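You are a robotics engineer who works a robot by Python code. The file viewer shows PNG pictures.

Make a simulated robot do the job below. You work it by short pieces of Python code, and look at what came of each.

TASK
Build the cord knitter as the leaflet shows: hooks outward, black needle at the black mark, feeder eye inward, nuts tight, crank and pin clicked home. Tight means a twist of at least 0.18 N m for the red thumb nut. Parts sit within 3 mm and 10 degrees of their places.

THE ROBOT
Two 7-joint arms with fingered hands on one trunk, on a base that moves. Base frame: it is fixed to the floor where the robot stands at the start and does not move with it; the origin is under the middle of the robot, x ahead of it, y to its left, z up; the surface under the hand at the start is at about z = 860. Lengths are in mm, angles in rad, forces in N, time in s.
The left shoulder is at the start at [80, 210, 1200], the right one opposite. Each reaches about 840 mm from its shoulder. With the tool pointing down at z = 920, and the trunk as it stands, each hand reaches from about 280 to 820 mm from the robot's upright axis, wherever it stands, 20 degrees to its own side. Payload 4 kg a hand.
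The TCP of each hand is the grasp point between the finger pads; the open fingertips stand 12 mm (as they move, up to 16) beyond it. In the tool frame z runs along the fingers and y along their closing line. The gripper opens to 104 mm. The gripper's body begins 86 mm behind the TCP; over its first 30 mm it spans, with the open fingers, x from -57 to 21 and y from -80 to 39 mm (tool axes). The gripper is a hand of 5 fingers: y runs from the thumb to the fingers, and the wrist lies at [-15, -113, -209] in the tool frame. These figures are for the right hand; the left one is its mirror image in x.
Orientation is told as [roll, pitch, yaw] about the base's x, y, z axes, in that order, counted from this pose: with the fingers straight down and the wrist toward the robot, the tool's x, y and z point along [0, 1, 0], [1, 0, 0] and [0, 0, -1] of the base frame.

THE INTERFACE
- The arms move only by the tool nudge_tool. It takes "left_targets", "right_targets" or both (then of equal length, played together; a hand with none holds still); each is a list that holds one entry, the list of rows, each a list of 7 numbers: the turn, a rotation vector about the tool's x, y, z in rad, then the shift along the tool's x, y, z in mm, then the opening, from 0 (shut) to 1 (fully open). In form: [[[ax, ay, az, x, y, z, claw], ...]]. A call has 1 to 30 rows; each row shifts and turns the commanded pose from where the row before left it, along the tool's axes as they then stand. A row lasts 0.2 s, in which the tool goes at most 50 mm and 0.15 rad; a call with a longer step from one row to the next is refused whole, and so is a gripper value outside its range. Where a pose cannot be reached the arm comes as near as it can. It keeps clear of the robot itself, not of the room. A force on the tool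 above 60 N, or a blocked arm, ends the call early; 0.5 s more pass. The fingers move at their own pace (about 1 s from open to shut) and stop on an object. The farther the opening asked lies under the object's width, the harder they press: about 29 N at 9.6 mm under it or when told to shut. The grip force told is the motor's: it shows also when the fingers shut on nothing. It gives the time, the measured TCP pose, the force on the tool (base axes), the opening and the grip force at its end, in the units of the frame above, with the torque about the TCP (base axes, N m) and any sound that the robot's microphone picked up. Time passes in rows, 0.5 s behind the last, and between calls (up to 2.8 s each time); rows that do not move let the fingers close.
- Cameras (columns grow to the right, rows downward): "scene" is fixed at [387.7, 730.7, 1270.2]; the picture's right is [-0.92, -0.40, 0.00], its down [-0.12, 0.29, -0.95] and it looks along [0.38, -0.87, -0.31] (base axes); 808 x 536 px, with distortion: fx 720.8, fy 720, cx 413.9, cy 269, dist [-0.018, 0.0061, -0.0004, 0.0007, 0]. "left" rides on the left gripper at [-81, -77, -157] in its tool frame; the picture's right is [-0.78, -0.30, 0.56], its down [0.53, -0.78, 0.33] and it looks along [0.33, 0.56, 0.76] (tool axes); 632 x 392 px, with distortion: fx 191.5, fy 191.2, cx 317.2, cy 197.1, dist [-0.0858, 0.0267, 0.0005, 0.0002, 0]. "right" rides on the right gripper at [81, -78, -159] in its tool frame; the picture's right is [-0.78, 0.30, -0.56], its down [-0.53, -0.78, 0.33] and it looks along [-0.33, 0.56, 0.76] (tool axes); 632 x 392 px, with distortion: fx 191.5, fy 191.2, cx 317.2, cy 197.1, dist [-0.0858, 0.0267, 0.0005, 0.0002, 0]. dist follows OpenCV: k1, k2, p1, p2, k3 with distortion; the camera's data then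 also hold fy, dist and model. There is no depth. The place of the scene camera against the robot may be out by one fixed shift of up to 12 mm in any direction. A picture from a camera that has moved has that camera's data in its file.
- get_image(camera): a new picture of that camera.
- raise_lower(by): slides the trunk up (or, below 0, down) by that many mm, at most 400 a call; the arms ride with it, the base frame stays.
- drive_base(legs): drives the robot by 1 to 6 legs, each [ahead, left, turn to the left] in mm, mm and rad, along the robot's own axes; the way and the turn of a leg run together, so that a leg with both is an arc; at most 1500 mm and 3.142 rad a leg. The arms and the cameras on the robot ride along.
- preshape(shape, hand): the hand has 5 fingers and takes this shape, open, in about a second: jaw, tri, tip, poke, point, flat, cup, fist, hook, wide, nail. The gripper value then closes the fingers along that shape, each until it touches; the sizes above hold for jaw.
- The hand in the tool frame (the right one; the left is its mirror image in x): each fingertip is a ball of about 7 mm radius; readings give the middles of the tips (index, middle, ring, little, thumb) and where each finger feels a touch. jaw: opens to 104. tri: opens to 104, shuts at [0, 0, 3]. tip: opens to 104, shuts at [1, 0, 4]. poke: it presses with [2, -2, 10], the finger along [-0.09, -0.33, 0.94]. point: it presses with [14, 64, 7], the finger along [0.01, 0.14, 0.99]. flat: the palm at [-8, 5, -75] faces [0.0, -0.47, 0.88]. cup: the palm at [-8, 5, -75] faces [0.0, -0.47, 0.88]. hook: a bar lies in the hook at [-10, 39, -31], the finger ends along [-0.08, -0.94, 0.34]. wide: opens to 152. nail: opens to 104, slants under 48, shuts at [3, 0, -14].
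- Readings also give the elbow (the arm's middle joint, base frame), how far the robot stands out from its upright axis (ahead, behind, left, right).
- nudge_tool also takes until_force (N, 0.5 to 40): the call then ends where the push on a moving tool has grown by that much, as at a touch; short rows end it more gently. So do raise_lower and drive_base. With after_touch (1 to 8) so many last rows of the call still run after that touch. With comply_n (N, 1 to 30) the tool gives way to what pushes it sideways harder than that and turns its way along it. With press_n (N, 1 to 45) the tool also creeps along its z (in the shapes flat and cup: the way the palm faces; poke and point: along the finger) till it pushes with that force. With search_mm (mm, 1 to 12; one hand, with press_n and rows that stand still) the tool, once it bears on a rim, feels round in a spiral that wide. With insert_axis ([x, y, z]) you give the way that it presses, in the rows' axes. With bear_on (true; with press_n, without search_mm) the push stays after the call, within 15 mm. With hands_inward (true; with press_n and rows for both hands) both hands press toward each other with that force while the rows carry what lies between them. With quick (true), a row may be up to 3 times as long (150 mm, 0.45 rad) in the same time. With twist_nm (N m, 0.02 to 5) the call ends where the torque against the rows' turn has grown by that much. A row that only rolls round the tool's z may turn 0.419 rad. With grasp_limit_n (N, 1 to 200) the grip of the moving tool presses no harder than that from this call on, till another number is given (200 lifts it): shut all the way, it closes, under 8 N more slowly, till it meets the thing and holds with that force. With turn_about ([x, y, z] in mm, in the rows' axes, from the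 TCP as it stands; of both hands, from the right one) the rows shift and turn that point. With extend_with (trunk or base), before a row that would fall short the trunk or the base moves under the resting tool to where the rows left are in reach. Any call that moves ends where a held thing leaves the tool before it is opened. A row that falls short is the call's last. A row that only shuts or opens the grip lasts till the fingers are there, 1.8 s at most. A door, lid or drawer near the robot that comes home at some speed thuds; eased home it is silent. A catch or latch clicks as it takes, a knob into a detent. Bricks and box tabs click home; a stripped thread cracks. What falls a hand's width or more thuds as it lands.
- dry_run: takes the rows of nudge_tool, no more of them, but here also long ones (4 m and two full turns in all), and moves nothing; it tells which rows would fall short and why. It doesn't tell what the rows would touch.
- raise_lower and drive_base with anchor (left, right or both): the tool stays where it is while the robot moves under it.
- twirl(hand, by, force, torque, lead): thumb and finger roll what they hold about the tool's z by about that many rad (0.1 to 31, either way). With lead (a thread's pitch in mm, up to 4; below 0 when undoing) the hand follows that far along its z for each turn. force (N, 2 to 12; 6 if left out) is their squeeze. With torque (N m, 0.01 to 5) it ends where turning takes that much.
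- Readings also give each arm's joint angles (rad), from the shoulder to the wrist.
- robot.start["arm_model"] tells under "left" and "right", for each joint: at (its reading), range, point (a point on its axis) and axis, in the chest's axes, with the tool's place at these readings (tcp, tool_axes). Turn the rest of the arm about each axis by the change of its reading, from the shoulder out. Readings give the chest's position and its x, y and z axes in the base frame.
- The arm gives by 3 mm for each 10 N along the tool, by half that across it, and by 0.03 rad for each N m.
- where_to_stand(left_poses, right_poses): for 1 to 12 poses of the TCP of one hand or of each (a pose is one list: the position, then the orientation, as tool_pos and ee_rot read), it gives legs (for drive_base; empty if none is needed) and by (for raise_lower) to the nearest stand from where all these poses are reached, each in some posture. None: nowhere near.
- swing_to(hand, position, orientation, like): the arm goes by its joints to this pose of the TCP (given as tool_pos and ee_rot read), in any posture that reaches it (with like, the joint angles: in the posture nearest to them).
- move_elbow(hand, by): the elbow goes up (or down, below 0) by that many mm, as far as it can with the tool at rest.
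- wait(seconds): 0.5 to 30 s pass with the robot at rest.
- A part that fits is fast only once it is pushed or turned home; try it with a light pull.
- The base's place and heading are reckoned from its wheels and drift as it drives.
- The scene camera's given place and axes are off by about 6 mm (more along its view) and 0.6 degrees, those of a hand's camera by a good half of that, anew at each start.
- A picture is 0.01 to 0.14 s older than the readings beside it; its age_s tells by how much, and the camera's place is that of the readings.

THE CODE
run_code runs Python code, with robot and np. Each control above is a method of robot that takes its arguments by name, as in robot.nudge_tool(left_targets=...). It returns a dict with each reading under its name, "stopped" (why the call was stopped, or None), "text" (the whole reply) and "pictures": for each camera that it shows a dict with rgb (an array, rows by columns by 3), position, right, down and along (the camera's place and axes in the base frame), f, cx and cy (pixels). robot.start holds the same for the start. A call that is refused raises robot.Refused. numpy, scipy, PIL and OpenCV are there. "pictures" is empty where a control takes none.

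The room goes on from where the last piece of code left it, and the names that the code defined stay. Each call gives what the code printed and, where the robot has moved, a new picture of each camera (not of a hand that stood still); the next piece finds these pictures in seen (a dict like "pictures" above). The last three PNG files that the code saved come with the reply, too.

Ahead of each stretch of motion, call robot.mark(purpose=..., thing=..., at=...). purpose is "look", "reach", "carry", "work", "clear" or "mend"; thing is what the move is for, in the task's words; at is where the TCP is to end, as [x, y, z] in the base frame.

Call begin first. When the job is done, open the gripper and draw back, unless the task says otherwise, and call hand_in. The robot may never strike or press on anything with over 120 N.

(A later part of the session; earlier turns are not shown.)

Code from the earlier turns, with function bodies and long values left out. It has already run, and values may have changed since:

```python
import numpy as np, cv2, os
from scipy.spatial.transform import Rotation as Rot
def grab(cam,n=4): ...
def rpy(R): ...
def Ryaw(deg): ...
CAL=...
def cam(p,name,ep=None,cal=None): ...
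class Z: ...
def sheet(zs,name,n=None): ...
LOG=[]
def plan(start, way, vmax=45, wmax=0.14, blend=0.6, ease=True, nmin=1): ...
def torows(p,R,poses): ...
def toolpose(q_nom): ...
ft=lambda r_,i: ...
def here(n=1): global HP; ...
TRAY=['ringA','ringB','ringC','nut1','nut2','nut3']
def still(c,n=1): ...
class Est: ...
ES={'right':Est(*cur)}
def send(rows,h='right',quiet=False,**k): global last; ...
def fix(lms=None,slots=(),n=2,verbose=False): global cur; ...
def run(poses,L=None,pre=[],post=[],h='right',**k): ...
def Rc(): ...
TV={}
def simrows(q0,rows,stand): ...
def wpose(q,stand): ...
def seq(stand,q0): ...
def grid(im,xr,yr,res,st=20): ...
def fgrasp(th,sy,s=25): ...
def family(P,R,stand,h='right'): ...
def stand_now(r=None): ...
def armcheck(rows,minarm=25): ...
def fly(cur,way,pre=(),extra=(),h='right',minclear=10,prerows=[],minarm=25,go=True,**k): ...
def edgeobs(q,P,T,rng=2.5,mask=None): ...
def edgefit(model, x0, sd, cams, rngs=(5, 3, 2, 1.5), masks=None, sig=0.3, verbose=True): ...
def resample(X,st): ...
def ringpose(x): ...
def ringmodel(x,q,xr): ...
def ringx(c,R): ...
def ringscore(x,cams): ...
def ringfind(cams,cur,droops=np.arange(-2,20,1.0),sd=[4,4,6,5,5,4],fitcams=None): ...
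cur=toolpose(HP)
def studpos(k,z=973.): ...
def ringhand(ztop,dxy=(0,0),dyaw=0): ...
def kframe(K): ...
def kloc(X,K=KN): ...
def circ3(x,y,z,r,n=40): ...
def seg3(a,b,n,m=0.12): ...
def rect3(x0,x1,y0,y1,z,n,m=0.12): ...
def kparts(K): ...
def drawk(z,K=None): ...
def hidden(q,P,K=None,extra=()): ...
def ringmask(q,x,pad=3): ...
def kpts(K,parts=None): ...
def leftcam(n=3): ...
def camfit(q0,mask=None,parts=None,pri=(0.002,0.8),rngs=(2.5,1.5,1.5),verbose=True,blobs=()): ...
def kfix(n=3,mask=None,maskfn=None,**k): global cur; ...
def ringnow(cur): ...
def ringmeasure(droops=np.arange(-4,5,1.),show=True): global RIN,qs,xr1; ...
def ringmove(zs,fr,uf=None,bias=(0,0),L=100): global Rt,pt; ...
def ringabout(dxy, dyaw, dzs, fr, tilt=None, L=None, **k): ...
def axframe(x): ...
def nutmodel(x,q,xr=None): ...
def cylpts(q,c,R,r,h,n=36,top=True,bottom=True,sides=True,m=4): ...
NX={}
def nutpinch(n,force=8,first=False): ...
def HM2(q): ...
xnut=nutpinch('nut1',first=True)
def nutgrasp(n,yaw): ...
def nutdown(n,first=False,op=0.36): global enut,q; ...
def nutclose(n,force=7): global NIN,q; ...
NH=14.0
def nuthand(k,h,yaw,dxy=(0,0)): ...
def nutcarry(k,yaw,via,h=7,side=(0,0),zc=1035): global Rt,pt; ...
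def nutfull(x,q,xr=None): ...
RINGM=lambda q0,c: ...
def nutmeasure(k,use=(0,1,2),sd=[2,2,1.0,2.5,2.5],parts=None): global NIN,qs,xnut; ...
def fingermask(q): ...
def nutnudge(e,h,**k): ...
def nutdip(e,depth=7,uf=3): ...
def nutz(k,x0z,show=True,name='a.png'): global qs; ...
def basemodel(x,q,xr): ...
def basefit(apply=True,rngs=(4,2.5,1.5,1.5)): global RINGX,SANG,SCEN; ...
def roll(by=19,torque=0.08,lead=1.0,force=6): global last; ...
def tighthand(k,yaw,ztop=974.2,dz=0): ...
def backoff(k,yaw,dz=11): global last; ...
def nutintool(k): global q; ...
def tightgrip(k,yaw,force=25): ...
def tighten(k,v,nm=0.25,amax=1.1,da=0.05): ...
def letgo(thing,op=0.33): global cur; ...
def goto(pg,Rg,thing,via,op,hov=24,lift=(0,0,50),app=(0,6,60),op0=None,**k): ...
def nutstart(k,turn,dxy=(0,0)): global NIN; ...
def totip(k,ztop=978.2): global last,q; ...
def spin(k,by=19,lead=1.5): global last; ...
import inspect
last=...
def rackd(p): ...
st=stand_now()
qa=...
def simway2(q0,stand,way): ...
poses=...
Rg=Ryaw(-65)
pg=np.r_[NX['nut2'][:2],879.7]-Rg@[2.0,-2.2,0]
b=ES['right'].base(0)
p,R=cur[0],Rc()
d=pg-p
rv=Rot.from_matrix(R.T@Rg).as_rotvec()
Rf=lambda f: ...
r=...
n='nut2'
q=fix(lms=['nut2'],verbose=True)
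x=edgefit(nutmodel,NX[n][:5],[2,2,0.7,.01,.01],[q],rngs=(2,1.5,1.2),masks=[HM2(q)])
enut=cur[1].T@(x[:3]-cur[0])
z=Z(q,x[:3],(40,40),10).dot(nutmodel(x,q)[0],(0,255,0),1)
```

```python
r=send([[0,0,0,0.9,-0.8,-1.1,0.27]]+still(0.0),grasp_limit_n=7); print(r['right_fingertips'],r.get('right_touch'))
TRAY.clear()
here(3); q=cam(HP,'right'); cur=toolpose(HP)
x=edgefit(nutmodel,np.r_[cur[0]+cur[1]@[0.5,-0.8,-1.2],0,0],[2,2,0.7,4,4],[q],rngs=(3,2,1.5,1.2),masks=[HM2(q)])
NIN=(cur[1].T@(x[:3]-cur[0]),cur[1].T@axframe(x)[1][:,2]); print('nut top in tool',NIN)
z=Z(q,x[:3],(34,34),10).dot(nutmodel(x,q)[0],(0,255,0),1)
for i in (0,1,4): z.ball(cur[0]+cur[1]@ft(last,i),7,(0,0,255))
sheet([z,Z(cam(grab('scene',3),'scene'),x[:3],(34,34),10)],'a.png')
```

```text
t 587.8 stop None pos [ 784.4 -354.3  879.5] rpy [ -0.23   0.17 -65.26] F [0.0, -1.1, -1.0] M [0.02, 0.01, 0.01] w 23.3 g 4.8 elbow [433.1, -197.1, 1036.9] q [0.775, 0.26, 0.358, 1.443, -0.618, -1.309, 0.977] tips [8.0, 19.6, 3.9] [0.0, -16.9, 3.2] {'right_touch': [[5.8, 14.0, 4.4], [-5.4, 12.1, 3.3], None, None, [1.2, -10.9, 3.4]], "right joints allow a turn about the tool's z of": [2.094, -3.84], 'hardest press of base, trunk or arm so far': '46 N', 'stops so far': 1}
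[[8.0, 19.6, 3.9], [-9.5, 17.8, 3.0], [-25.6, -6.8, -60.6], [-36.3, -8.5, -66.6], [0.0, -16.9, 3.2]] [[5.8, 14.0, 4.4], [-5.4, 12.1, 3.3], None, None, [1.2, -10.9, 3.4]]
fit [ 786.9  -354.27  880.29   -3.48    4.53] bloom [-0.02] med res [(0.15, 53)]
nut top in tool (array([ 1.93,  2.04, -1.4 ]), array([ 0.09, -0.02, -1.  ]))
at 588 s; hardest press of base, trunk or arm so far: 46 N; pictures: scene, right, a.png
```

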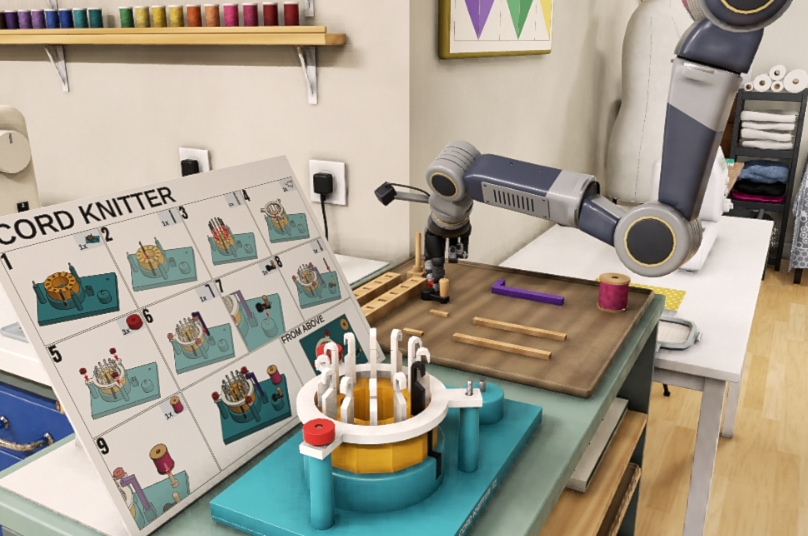

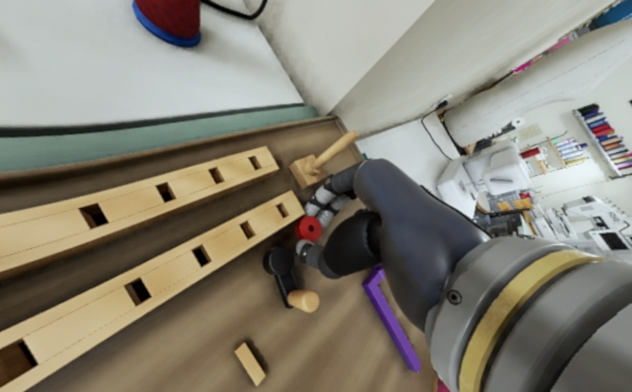

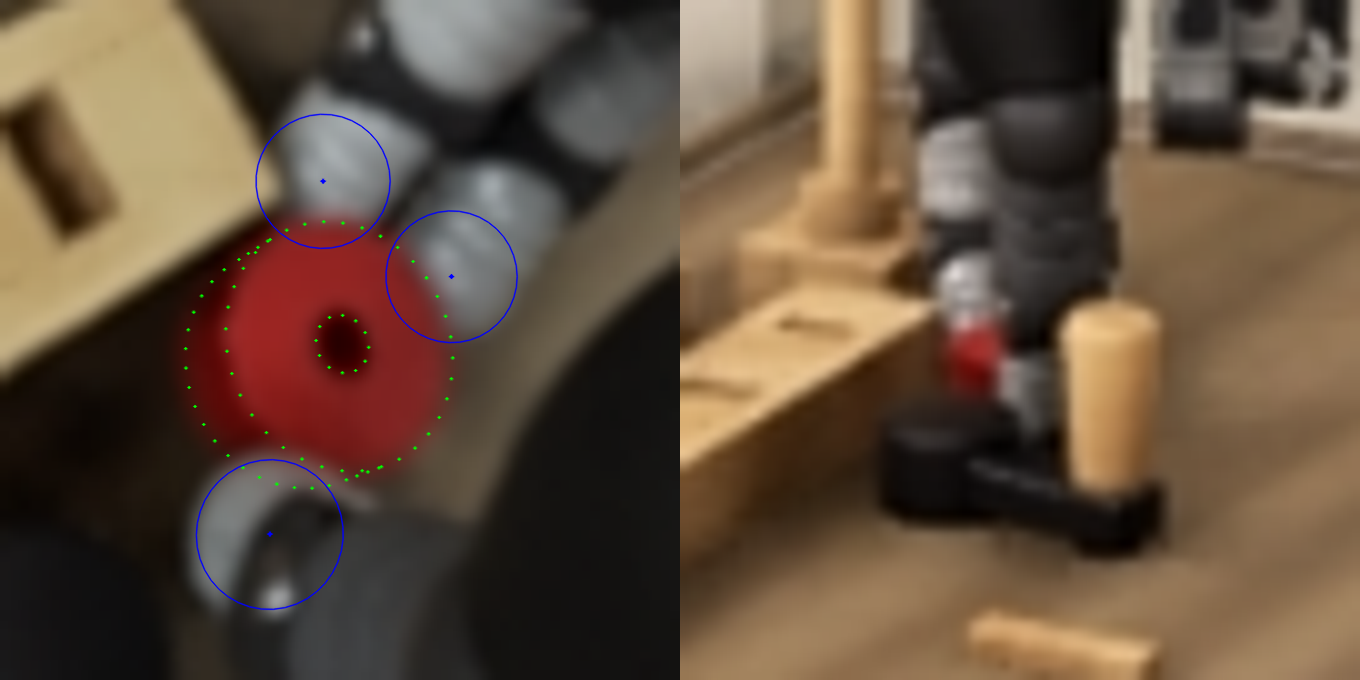

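```python
r=robot.get_image(camera='right'); print([k for k in r.keys()]); print(r['text'][:1500])
here(3); q=cam(HP,'right'); cur=toolpose(HP)
x=edgefit(nutmodel,np.r_[cur[0]+cur[1]@[1,1,-1.2],0,0],[2,2,0.7,2,2],[q],rngs=(3,2,1.5,1.2),masks=[HM2(q)])
print(cur[1].T@(x[:3]-cur[0]),cur[1].T@axframe(x)[1][:,2])
```

```text
['stopped', 'text', 'taken', 'pictures']
taken
fit [ 786.95 -354.21  880.35   -2.58    2.66] bloom [-0.04] med res [(0.14, 51)]
[ 2.    2.01 -1.46] [ 0.06 -0.02 -1.  ]
at 588 s; hardest press of base, trunk or arm so far: 46 N; pictures: none, as the robot has not moved
```

```python
for e_ in LOG[-60:]:
    if len(e_)!=3: continue
    rows,k,r=e_
    if isinstance(r,dict) and r.get('right_shape')=='tri' and r['right_grasp_force']>2: print(r['t'],k,r['right_gripper_width'],r['right_grasp_force'],[r['right_fingertips'][i] for i in (0,1,4)])
NIN=(np.array([1.2,1.2,-1.2]),np.array([0,0,-1.]))
pt,Rt=nuthand(1,9,-36); p,R=ES['right'].base(100); rv=Rot.from_matrix(R.T@Rt).as_rotvec(); Rf=lambda f:R@Rot.from_rotvec(f*rv).as_matrix()
way=[(p+[-8,-4,55],R,0),(np.array([715,-200,985.]),Rf(0.7),0),(np.array([600,60,1015.]),Rt,0),(np.array([pt[0],pt[1]-3,1016]),Rt,0),(pt,Rt,0)]
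poses=fly(cur,way,pre=[(p+[-1,-0.7,6],R,0),(p+[-3,-2,20],R,0)],blend=0.6,go=False)
for p_,R_,c in poses: print(p_.round(),np.degrees(rpy(R_)).round(),round(c,2))
print(robot.dry_run(right_targets=[torows(p,R,poses)])['text'])
```

```text
252.9 {'grasp_limit_n': 22} 14.7 21.8 [[8.3, 13.1, 3.4], [-10.3, 12.8, 2.7], [0.5, -17.9, 3.1]]
254.7 {} 14.1 21.9 [[8.3, 13.1, 3.4], [-9.2, 12.7, 3.5], [0.5, -17.9, 3.1]]
259.0 {} 14.0 21.8 [[8.3, 13.1, 3.4], [-9.2, 12.7, 3.5], [0.5, -17.9, 3.1]]
261.2 {'until_force': 2.5} 14.1 22.1 [[8.3, 13.1, 3.4], [-9.2, 12.6, 2.8], [0.5, -17.9, 3.1]]
263.0 {'until_force': 2.5} 13.8 22.2 [[9.1, 13.4, 3.7], [-8.8, 13.9, 4.3], [0.5, -17.9, 3.1]]
263.8 {} 13.8 21.9 [[9.1, 13.4, 3.7], [-8.8, 13.9, 4.3], [0.5, -17.9, 3.1]]
265.3 {'until_force': 2.5} 13.8 22.0 [[9.1, 13.4, 3.7], [-8.8, 13.9, 4.3], [0.5, -17.9, 3.1]]
266.4 {'until_force': 3} 13.8 21.5 [[9.1, 13.4, 3.7], [-8.8, 13.9, 4.3], [0.5, -17.9, 3.1]]
268.2 {'until_force': 3} 13.8 22.1 [[9.1, 13.4, 3.7], [-8.8, 13.9, 4.3], [0.2, -17.4, 3.1]]
296.4 {'grasp_limit_n': 7} 19.1 4.2 [[8.4, 15.3, 4.0], [-9.5, 13.6, 4.0], [-0.5, -20.0, 3.3]]
299.3 {} 17.6 7.2 [[8.5, 15.1, 3.5], [-9.2, 14.1, 2.8], [0.2, -19.2, 2.6]]
300.1 {} 17.6 6.7 [[8.5, 15.1, 3.5], [-9.2, 14.1, 2.8], [0.2, -19.2, 2.6]]
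302.1 {'until_force': 3} 17.5 7.0 [[8.5, 15.1, 3.5], [-8.8, 13.1, 2.9], [1.6, -18.8, 3.0]]
303.6 {'press_n': 3, 'turn_about': [0.5922429377669315, -0.4211616447138796, 0.0], 'twist_nm': 0.12} 15.5 7.1 [[9.1, 15.0, 5.5], [-9.9, 15.5, 3.8], [-1.3, -18.5, 2.5]]
396.0 {'grasp_limit_n': 25} 15.7 17.8 [[8.0, 13.5, 4.1], [-8.6, 13.5, 3.6], [0.5, -18.5, 2.3]]
400.5 {'twist_nm': 0.25, 'turn_about': [-0.5, -0.8, 0.0]} 13.5 24.8 [[9.8, 10.8, 3.1], [-8.9, 13.8, 4.4], [0.2, -17.1, 1.8]]
408.0 {'grasp_limit_n': 7} 17.8 5.1 [[8.4, 15.0, 4.0], [-8.0, 14.8, 4.0], [-0.3, -18.5, 2.5]]
413.2 {} 17.4 7.0 [[9.1, 14.0, 3.5], [-7.9, 14.6, 2.2], [-0.3, -18.5, 2.5]]
414.7 {'until_force': 3} 18.0 6.6 [[9.1, 14.8, 3.4], [-6.9, 15.4, 4.0], [-0.3, -18.1, 3.1]]
416.3 {'press_n': 3, 'turn_about': [0.2586441103431553, -0.2568321155157399, 0.0], 'twist_nm': 0.12} 18.1 7.3 [[9.1, 14.6, 3.9], [-8.1, 15.1, 3.6], [-1.0, -18.0, 3.1]]
575.7 {'grasp_limit_n': 25} 15.7 23.5 [[8.4, 13.0, 5.1], [-9.8, 14.5, 3.0], [0.1, -16.9, 3.5]]
578.6 {'twist_nm': 0.25, 'turn_about': [-0.41141447931911596, -0.24408410243400216, 0.0]} 12.8 25.5 [[7.8, 13.5, 3.8], [-9.8, 14.5, 3.0], [-3.9, -17.1, 2.5]]
587.8 {'grasp_limit_n': 7} 23.3 4.8 [[8.0, 19.6, 3.9], [-9.5, 17.8, 3.0], [0.0, -16.9, 3.2]]
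17 rows; leaflet clearance 113; every row is in reach
arm: err 0.0 clear 72 (table) lim 0.02 elbow [ 337.  -39. 1092.] q [-0.79  0.69  0.59  1.33 -1.07 -1.94  1.5 ]
[ 784. -354.  886.] [ -0.   0. -65.] 0
[ 782. -355.  900.] [ -0.   0. -65.] 0
[ 778. -355.  923.] [ -0.   0. -65.] 0.0
[ 765. -328.  945.] [ -0.   0. -61.] 0.0
[ 750. -288.  957.] [ -0.   0. -56.] 0.0
[ 734. -249.  970.] [ -0.   0. -51.] 0.0
[ 719. -209.  982.] [ -0.   0. -46.] 0.0
[ 702. -170.  989.] [ -0.   0. -44.] 0.0
[ 684. -129.  993.] [ -0.   0. -42.] 0.0
[666. -89. 998.] [ -0.   0. -41.] 0.0
[ 648.  -49. 1002.] [ -0.   0. -40.] 0.0
[ 631.   -9. 1007.] [ -0.   0. -38.] 0.0
[ 613.   31. 1012.] [ -0.   0. -37.] 0.0
[ 596.   72. 1015.] [  0.   0. -36.] 0.0
[ 582.  113. 1016.] [  0.   0. -36.] 0.0
[ 570.  148. 1007.] [  0.   0. -36.] 0.0
[569. 152. 995.] [  0.   0. -36.] 0.0
every row is in reach
right fingertips at the last pose, as now bent (base frame): [[590.0, 147.0, 990.0], [579.0, 134.0, 991.0], [549.0, 136.0, 1054.0], [542.0, 128.0, 1059.0], [556.0, 162.0, 991.0]]
at 588 s; hardest press of base, trunk or arm so far: 46 N; pictures: scene
```

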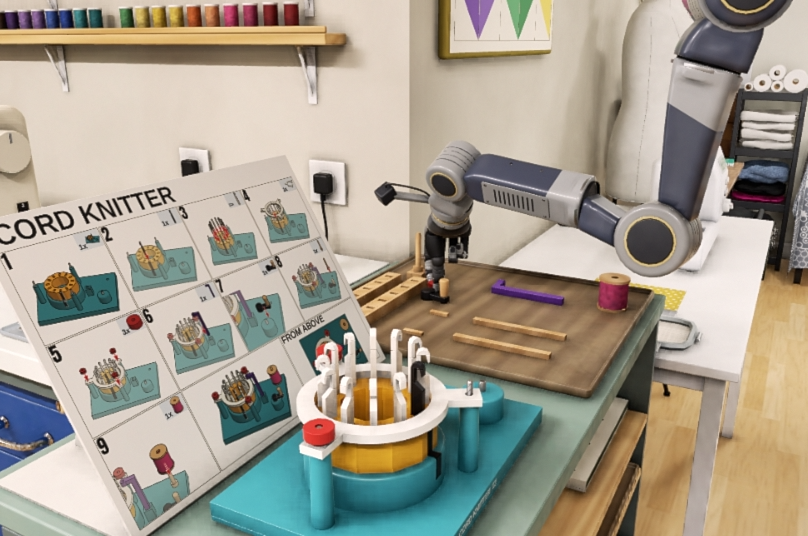

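```python
robot.mark(purpose='carry',thing='red thumb nut',at=(pt-[0,0,9]).tolist())
r=send(still(0.0)+torows(p,R,[(p+[-0.5,-0.4,2.5],R,0),(p+[-1.2,-0.8,8],R,0)]),grasp_limit_n=7); print(r.get('right_touch'),r['right_fingertips'])
here(3); q=cam(HP,'right'); cur=toolpose(HP)
x=edgefit(nutmodel,np.r_[cur[0]+cur[1]@[1,1,-1.2],0,0],[2,2,0.7,2,2],[q],rngs=(3,2,1.5,1.2),masks=[HM2(q)])
print(cur[1].T@(x[:3]-cur[0]),cur[1].T@axframe(x)[1][:,2])
z=Z(q,x[:3],(34,34),10).dot(nutmodel(x,q)[0],(0,255,0),1)
for i in (0,1,4): z.ball(cur[0]+cur[1]@ft(last,i),7,(0,0,255))
sheet([z,Z(cam(grab('scene',3),'scene'),x[:3],(34,34),10)],'a.png')
```

```text
t 588.9 stop None pos [ 784.1 -352.6  886.7] rpy [ -0.34   0.17 -65.15] F [0.2, -0.2, -0.3] M [-0.02, 0.02, 0.01] w 22.8 g 5.2 elbow [430.8, -200.2, 1034.5] q [0.773, 0.265, 0.358, 1.464, -0.616, -1.33, 0.963] tips [9.0, 18.7, 4.4] [-0.1, -16.7, 1.6] {'right_touch': [[6.2, 14.3, 3.7], [-5.1, 13.1, 4.1], None, None, [1.0, -10.8, 2.1]], "right joints allow a turn about the tool's z of": [2.094, -3.84], 'hardest press of base, trunk or arm so far': '46 N', 'stops so far': 1}
[[6.2, 14.3, 3.7], [-5.1, 13.1, 4.1], None, None, [1.0, -10.8, 2.1]] [[9.0, 18.7, 4.4], [-9.2, 17.1, 3.9], [-25.0, -5.4, -64.2], [-36.7, -6.3, -68.5], [-0.1, -16.7, 1.6]]
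fit [ 786.21 -354.34  888.33   -1.35    0.28] bloom [-0.05] med res [(0.1, 50)]
[ 1.97  2.27 -1.57] [ 0.01 -0.02 -1.  ]
at 589 s; hardest press of base, trunk or arm so far: 46 N; pictures: scene, right, a.png
```

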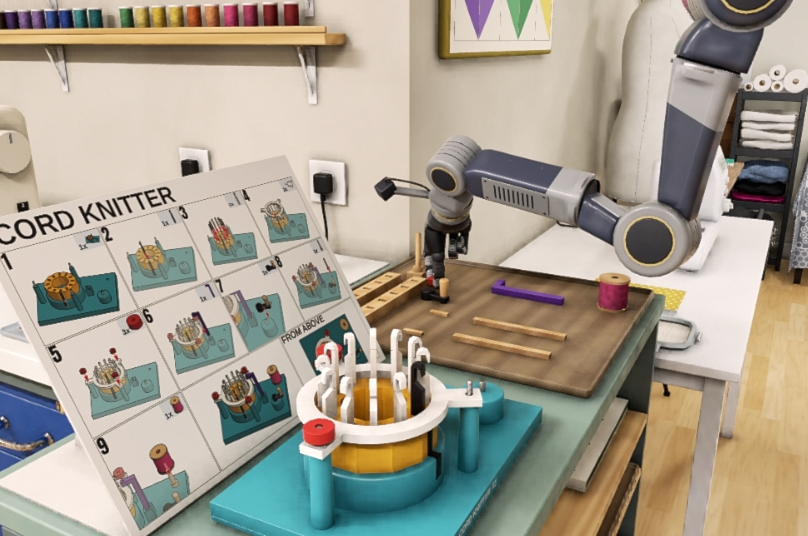

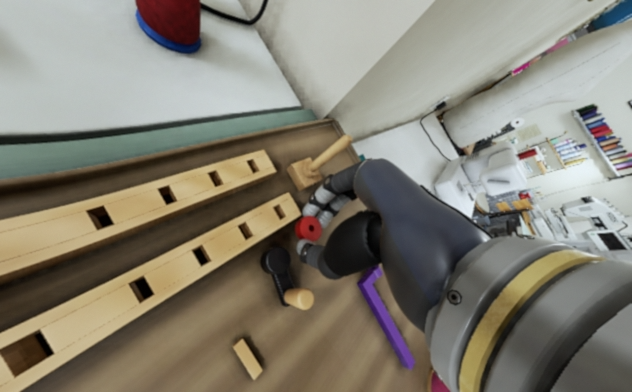

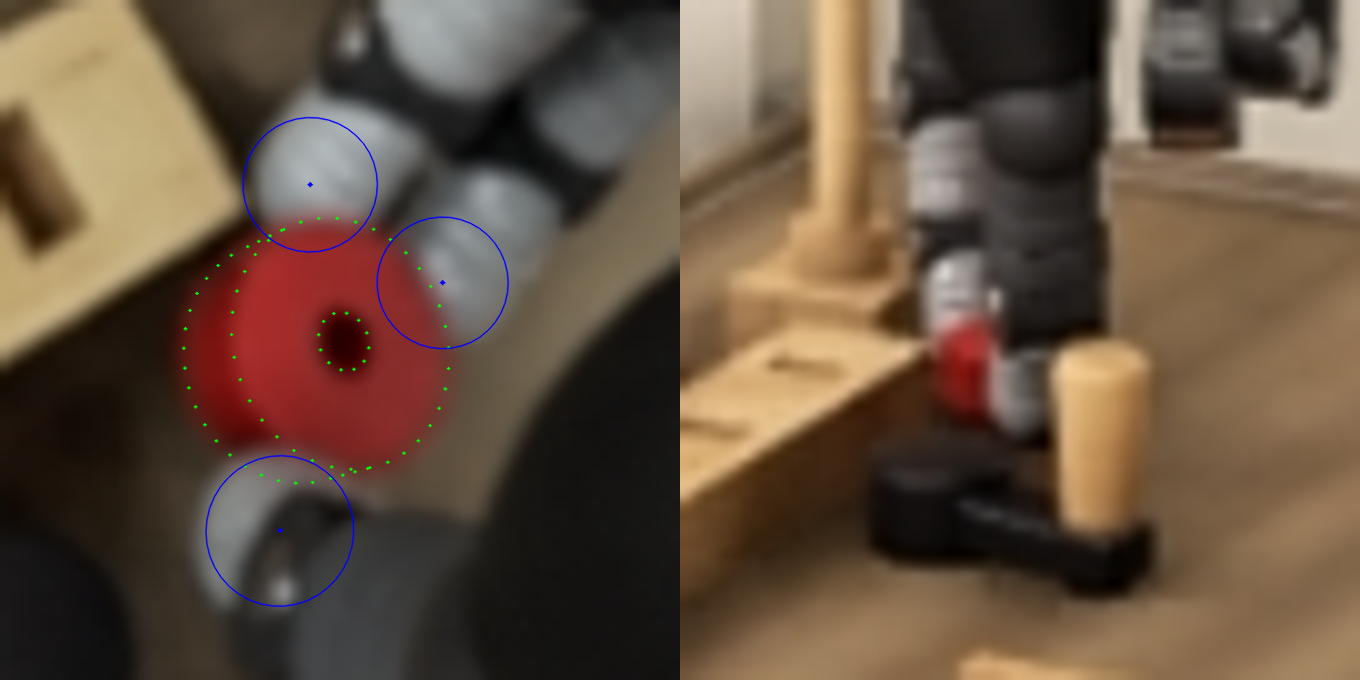

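```python
NIN=(np.array([1.7,2.0,-1.3]),np.array([0,0,-1.]))
pt,Rt=nuthand(1,9,-36); p,R=ES['right'].base(100); rv=Rot.from_matrix(R.T@Rt).as_rotvec(); Rf=lambda f:R@Rot.from_rotvec(f*rv).as_matrix()
way=[(p+[-8,-4,48],R,0),(np.array([715,-200,985.]),Rf(0.7),0),(np.array([600,60,1015.]),Rt,0),(np.array([pt[0],pt[1]-3,1018]),Rt,0),(pt,Rt,0)]
r=fly(cur,way,pre=[(p+[-1,-1,10],R,0)],blend=0.6); print(r.get('right_touch'),r['right_fingertips'])
e=nutmeasure(1,use=(0,1,2),sd=[2,2,.8,.8,.8])
```

```text
16 rows; leaflet clearance 114; every row is in reach
arm: err 0.0 clear 72 (table) lim 0.02 elbow [ 338.  -39. 1092.] q [-0.79  0.69  0.58  1.33 -1.07 -1.94  1.5 ]
t 593.5 stop None pos [565.2 153.  992.3] rpy [  0.29  -0.17 -36.38] F [0.7, -1.6, -0.2] M [0.0, 0.01, 0.03] w 22.3 g 5.2 elbow [301.4, -29.1, 1107.0] q [-0.948, 0.766, 0.86, 1.337, -1.25, -1.826, 1.459] tips [8.5, 18.3, 4.1] [1.4, -15.6, 1.9] {'right_touch': [[5.6, 15.0, 3.8], [-5.1, 12.8, 3.5], None, None, [2.3, -9.7, 2.3]], "right joints allow a turn about the tool's z of": [1.745, -2.967], 'hardest press of base, trunk or arm so far': '46 N', 'stops so far': 1}
[[5.6, 15.0, 3.8], [-5.1, 12.8, 3.5], None, None, [2.3, -9.7, 2.3]] [[8.5, 18.3, 4.1], [-9.2, 17.1, 3.9], [-25.0, -5.4, -64.2], [-36.7, -6.3, -68.5], [1.4, -15.6, 1.9]]
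cam [-0.01  0.1   0.01] [ 0.99 -0.84 -1.11] {'pin': (14, 0.07), 'plate': (53, 0.1)}
fit [569.49 153.48 993.61  -0.31  -0.33] bloom [0.05] med res [(0.19, 42)]
fit [569.41 153.62 994.02   0.38   0.29] bloom [0.05 0.1  0.2 ] med res [(0.19, 43), (0.19, 47), (0.71, 24)]
nut foot - stud top [-1.4   1.04  7.02] tilt [0.38 0.29] in tool (array([ 2.66,  2.97, -1.59]), array([ 0.  ,  0.01, -1.  ]))
at 593 s; hardest press of base, trunk or arm so far: 46 N; pictures: scene, right, a.png
```

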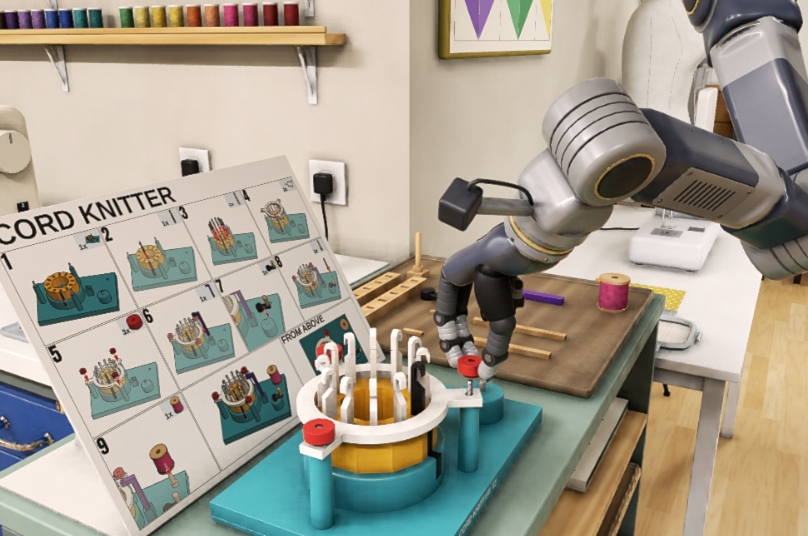

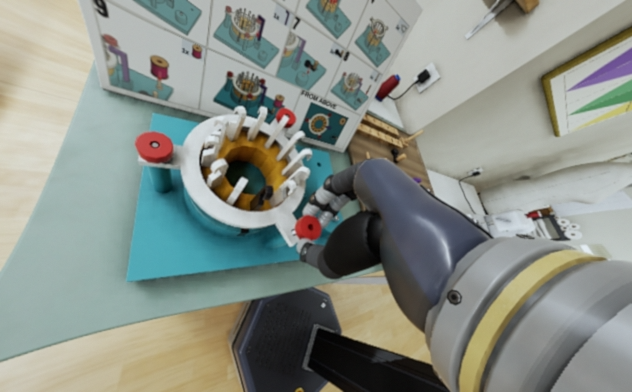

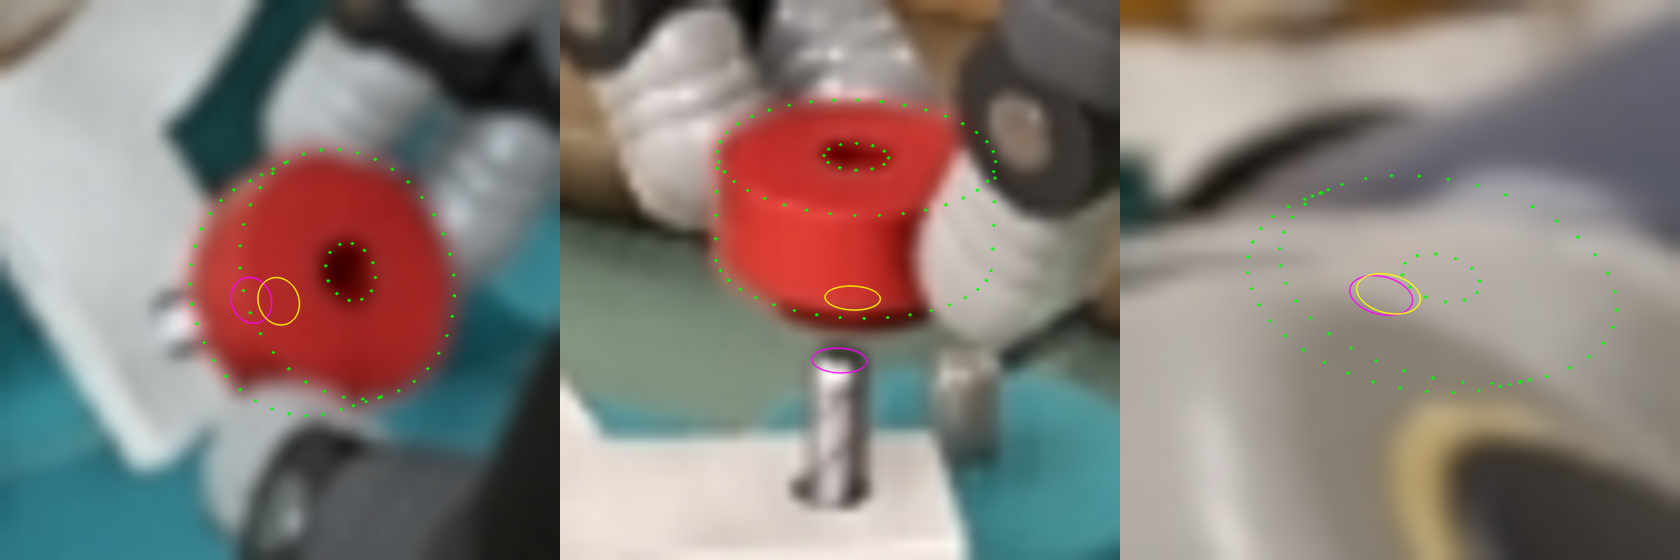

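```python
e=nutmeasure(1,use=(0,1),sd=[2,2,.8,.8,.8]); 
ES['right']=Est(cur[0],Rc()); ES['right'].L=0
r=nutdip(e,depth=8.5); print(r['right_fingertips'])
e=nutmeasure(1,use=(0,1),sd=[2,2,1.5,1.5,1.5])
```

```text
cam [-0.01  0.1   0.01] [ 0.99 -0.84 -1.11] {'pin': (14, 0.07), 'plate': (53, 0.1)}
fit [569.46 153.61 993.88   0.04   0.15] bloom [0.06] med res [(0.19, 42)]
fit [569.44 153.71 994.22   0.98   0.71] bloom [0.05 0.15] med res [(0.17, 42), (0.15, 48)]
nut foot - stud top [-1.48  1.28  7.22] tilt [0.98 0.71] in tool (array([ 2.76,  2.94, -1.78]), array([-0.  ,  0.02, -1.  ]))
t 595.1 stop stopped in row 5 (right hand): the force on the tool changed by as much as was asked; the commanded pose now lies on the row's line, as far along as the tool got pos [569.3 150.6 985. ] rpy [  0.29  -0.17 -36.38] F [-0.1, -0.1, 1.8] M [-0.02, -0.01, -0.01] w 22.9 g 5.9 elbow [303.6, -32.9, 1100.9] q [-0.941, 0.754, 0.866, 1.33, -1.237, -1.81, 1.466] tips [8.5, 18.3, 4.1] [0.4, -16.1, 1.2] {'right_touch': [[6.0, 14.9, 3.8], [-5.1, 12.4, 2.9], None, None, [2.6, -10.0, 1.7]], "right joints allow a turn about the tool's z of": [1.571, -5.236], 'hardest press of base, trunk or arm so far': '46 N', 'stops so far': 1, 'stopped in row 5 (right hand)': "the force on the tool changed by as much as was asked; the commanded pose now lies on the row's line, as far along as the tool got"}
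[[6.0, 14.9, 3.8], [-5.1, 12.4, 2.9], None, None, [2.6, -10.0, 1.7]]
[[8.5, 18.3, 4.1], [-9.2, 17.1, 3.9], [-25.3, -5.0, -65.5], [-37.6, -4.1, -69.5], [0.4, -16.1, 1.2]]
cam [-0.14  0.07  0.09] [ 0.32  0.06 -0.87] {'pin': (12, 0.08), 'plate': (51, 0.09)}
fit [573.19 151.73 986.67  -0.44   0.8 ] bloom [0.02] med res [(0.14, 45)]
fit [573.19 152.04 987.33   1.06   2.68] bloom [0.01 0.12] med res [(0.17, 47), (0.16, 48)]
nut foot - stud top [ 1.79 -0.37  0.34] tilt [1.06 2.68] in tool (array([ 2.76,  3.02, -2.38]), array([ 0.02,  0.05, -1.  ]))
at 595 s; hardest press of base, trunk or arm so far: 46 N; pictures: scene, right, a.png
```

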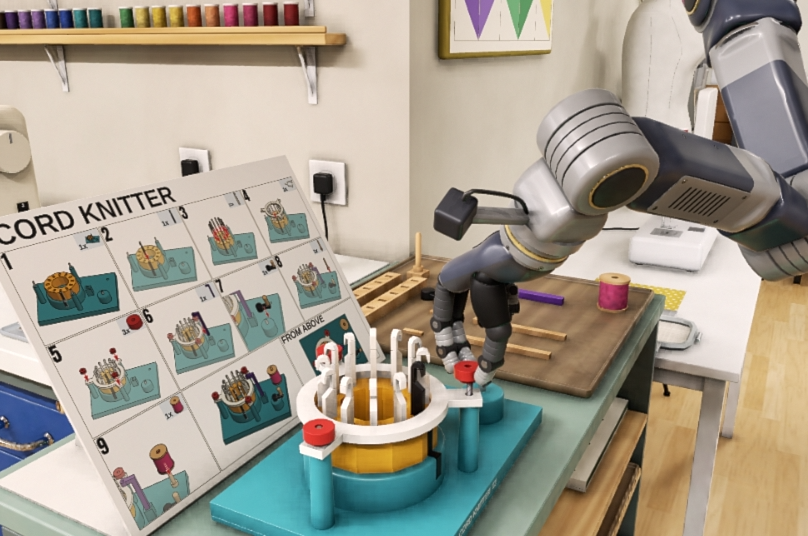

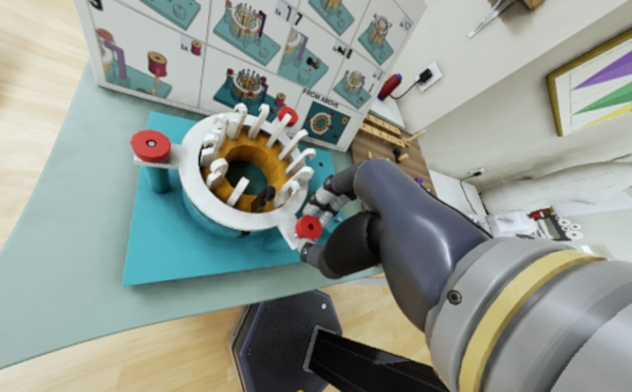

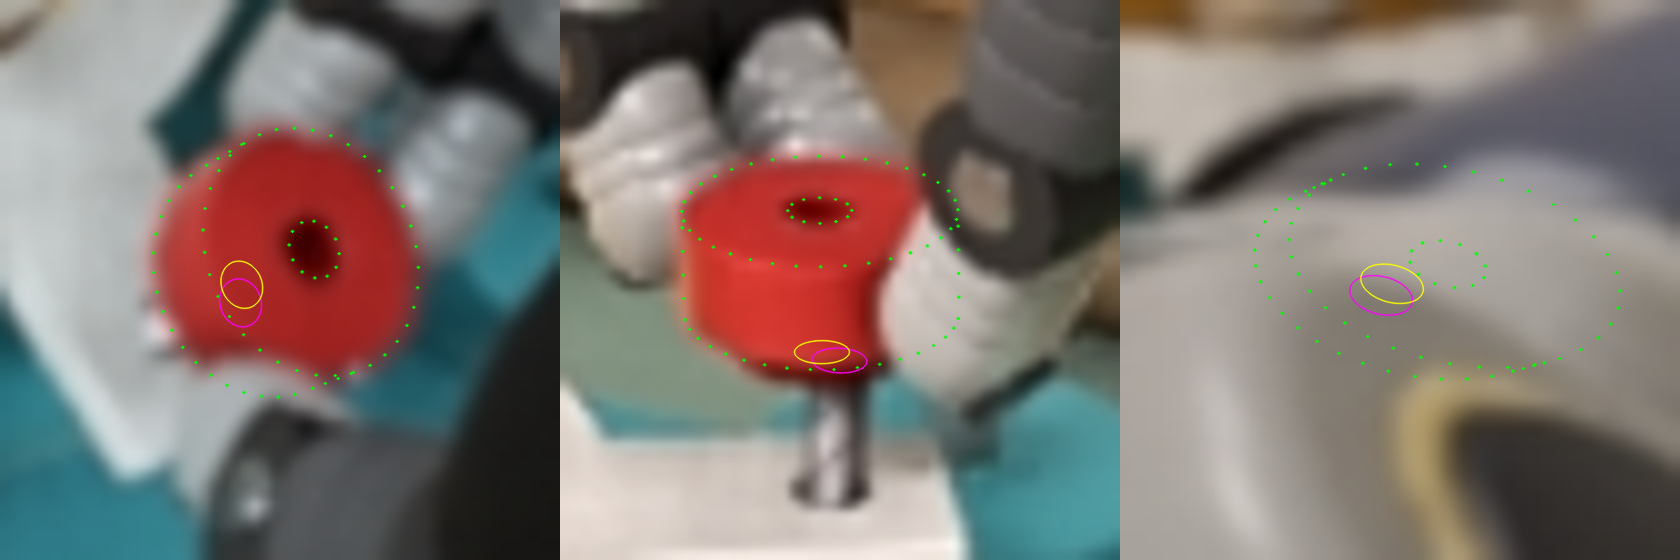

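```python
ES['right']=Est(cur[0],Rc()); ES['right'].L=0
nutnudge(np.array([2.1,-0.5,-0.4]),1.3)
e=nutmeasure(1,use=(0,1),sd=[2,2,1.5,1.5,1.5])
```

```text
t 595.9 stop None pos [568.5 150.9 987.7] rpy [  0.29  -0.17 -36.38] F [-0.5, 0.1, 0.4] M [0.0, 0.01, 0.01] w 21.0 g 4.9 elbow [301.7, -33.8, 1105.2] q [-0.942, 0.756, 0.862, 1.335, -1.241, -1.815, 1.463] tips [8.5, 18.3, 4.1] [0.4, -16.5, 3.1] {'right_touch': [[6.5, 14.6, 4.1], [-5.5, 12.5, 3.1], None, None, [2.1, -9.6, 2.9]], "right joints allow a turn about the tool's z of": [1.745, -5.236], 'hardest press of base, trunk or arm so far': '46 N', 'stops so far': 1}
[[6.5, 14.6, 4.1], [-5.5, 12.5, 3.1], None, None, [2.1, -9.6, 2.9]]
cam [-0.07  0.08  0.09] [0.   0.15 0.5 ] {'pin': (14, 0.09), 'plate': (53, 0.1)}
fit [572.23 151.69 988.99   0.22   1.33] bloom [0.] med res [(0.18, 46)]
fit [572.2  151.69 989.27   2.36   1.06] bloom [-0.02  0.1 ] med res [(0.18, 44), (0.16, 48)]
nut foot - stud top [ 1.21 -0.41  2.28] tilt [2.36 1.06] in tool (array([ 2.48,  2.98, -1.46]), array([-0.02,  0.04, -1.  ]))
at 596 s; hardest press of base, trunk or arm so far: 46 N; pictures: scene, a.png
```

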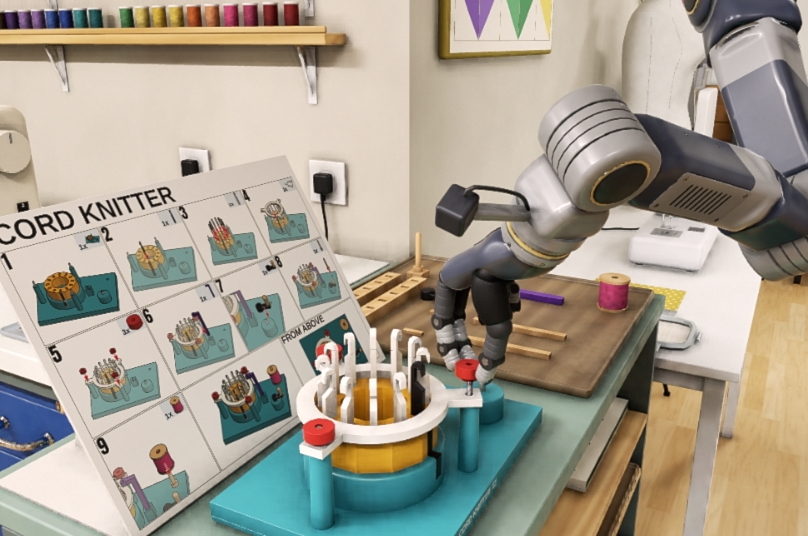

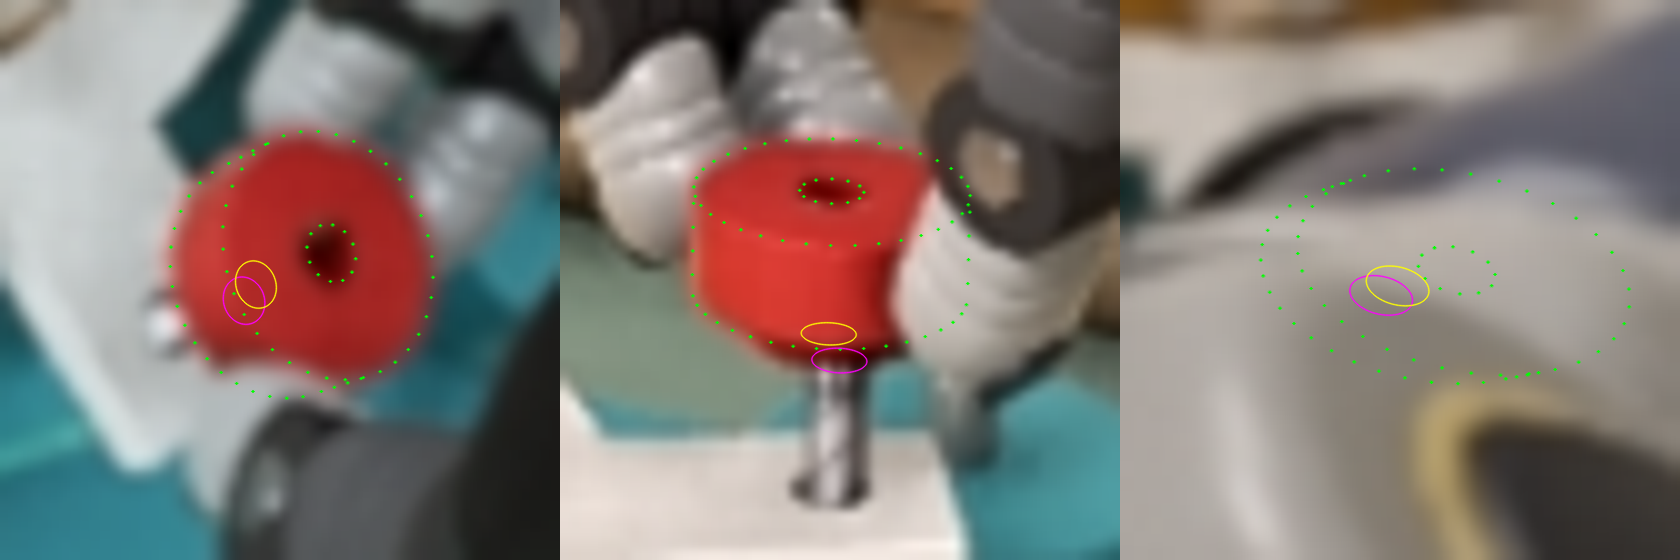

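```python
s=cam(grab('scene',10),'scene'); c,Rn=axframe(xnut)
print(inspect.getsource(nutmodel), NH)
z1=Z(s,studpos(1)+[0,0,6],(24,24),18,gain=1.3); z2=Z(s,studpos(1)+[0,0,6],(24,24),18,gain=1.3).dot(nutmodel(xnut,s)[0],(0,255,0),1).circ(c-NH*Rn[:,2],8,(255,255,0),Rn).circ(studpos(1),2.5,(255,0,255))
sheet([z1,z2],'a.png')
```

```text
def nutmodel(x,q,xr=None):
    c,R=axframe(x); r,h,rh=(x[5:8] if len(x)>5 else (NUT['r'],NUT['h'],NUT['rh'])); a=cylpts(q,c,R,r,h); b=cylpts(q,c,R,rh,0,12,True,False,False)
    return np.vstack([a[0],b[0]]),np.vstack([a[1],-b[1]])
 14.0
at 596 s; hardest press of base, trunk or arm so far: 46 N; pictures: a.png
```

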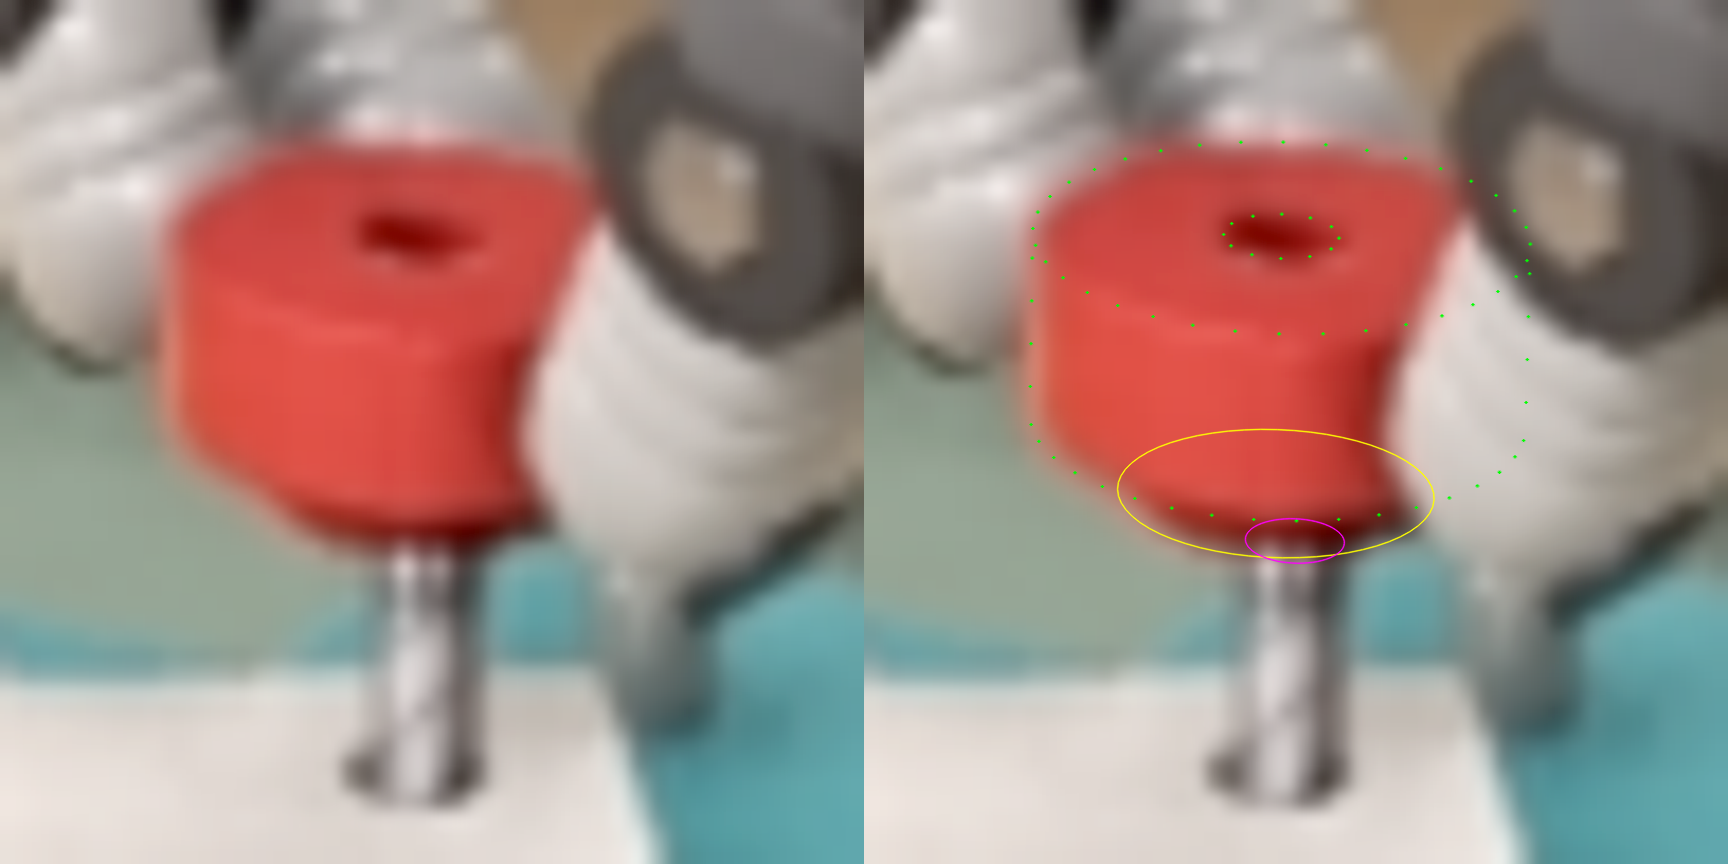

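```python
ES['right']=Est(cur[0],Rc()); ES['right'].L=0
r=nutdip(np.array([1.0,-0.5,2.3]),depth=8.5); print(r['right_fingertips'])
e=nutmeasure(1,use=(0,1),sd=[2,2,2.5,1.5,1.5])
```

```text
t 597.3 stop None pos [567.9 151.6 976.7] rpy [  0.29  -0.23 -36.38] F [-0.5, 0.3, 1.8] M [0.0, -0.02, -0.03] w 20.7 g 4.5 elbow [303.7, -33.9, 1097.7] q [-0.946, 0.74, 0.869, 1.316, -1.225, -1.799, 1.491] tips [8.5, 18.3, 4.1] [0.4, -16.5, 3.1] {'right_touch': [[5.7, 13.9, 4.3], [-5.4, 12.5, 3.6], None, None, [2.8, -10.3, 3.1]], "right joints allow a turn about the tool's z of": [1.571, -3.142], 'hardest press of base, trunk or arm so far': '46 N', 'stops so far': 1}
[[5.7, 13.9, 4.3], [-5.4, 12.5, 3.6], None, None, [2.8, -10.3, 3.1]]
[[8.5, 18.3, 4.1], [-9.2, 17.1, 3.9], [-25.2, -5.6, -64.1], [-35.2, -5.6, -68.9], [0.4, -16.5, 3.1]]
cam [-0.01  0.12  0.12] [ 0.65 -0.74  0.05] {'pin': (6, 0.12), 'plate': (51, 0.1)}
fit [570.84 152.38 977.91  -1.05   1.67] bloom [0.03] med res [(0.16, 46)]
fit [570.75 152.64 978.39  -0.53   1.72] bloom [0.04 0.12] med res [(0.14, 47), (0.16, 49)]
nut foot - stud top [-0.41 -0.16 -8.6 ] tilt [-0.53  1.72] in tool (array([ 2.59,  2.43, -1.71]), array([ 0.03,  0.02, -1.  ]))
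at 597 s; hardest press of base, trunk or arm so far: 46 N; pictures: scene, right, a.png
```

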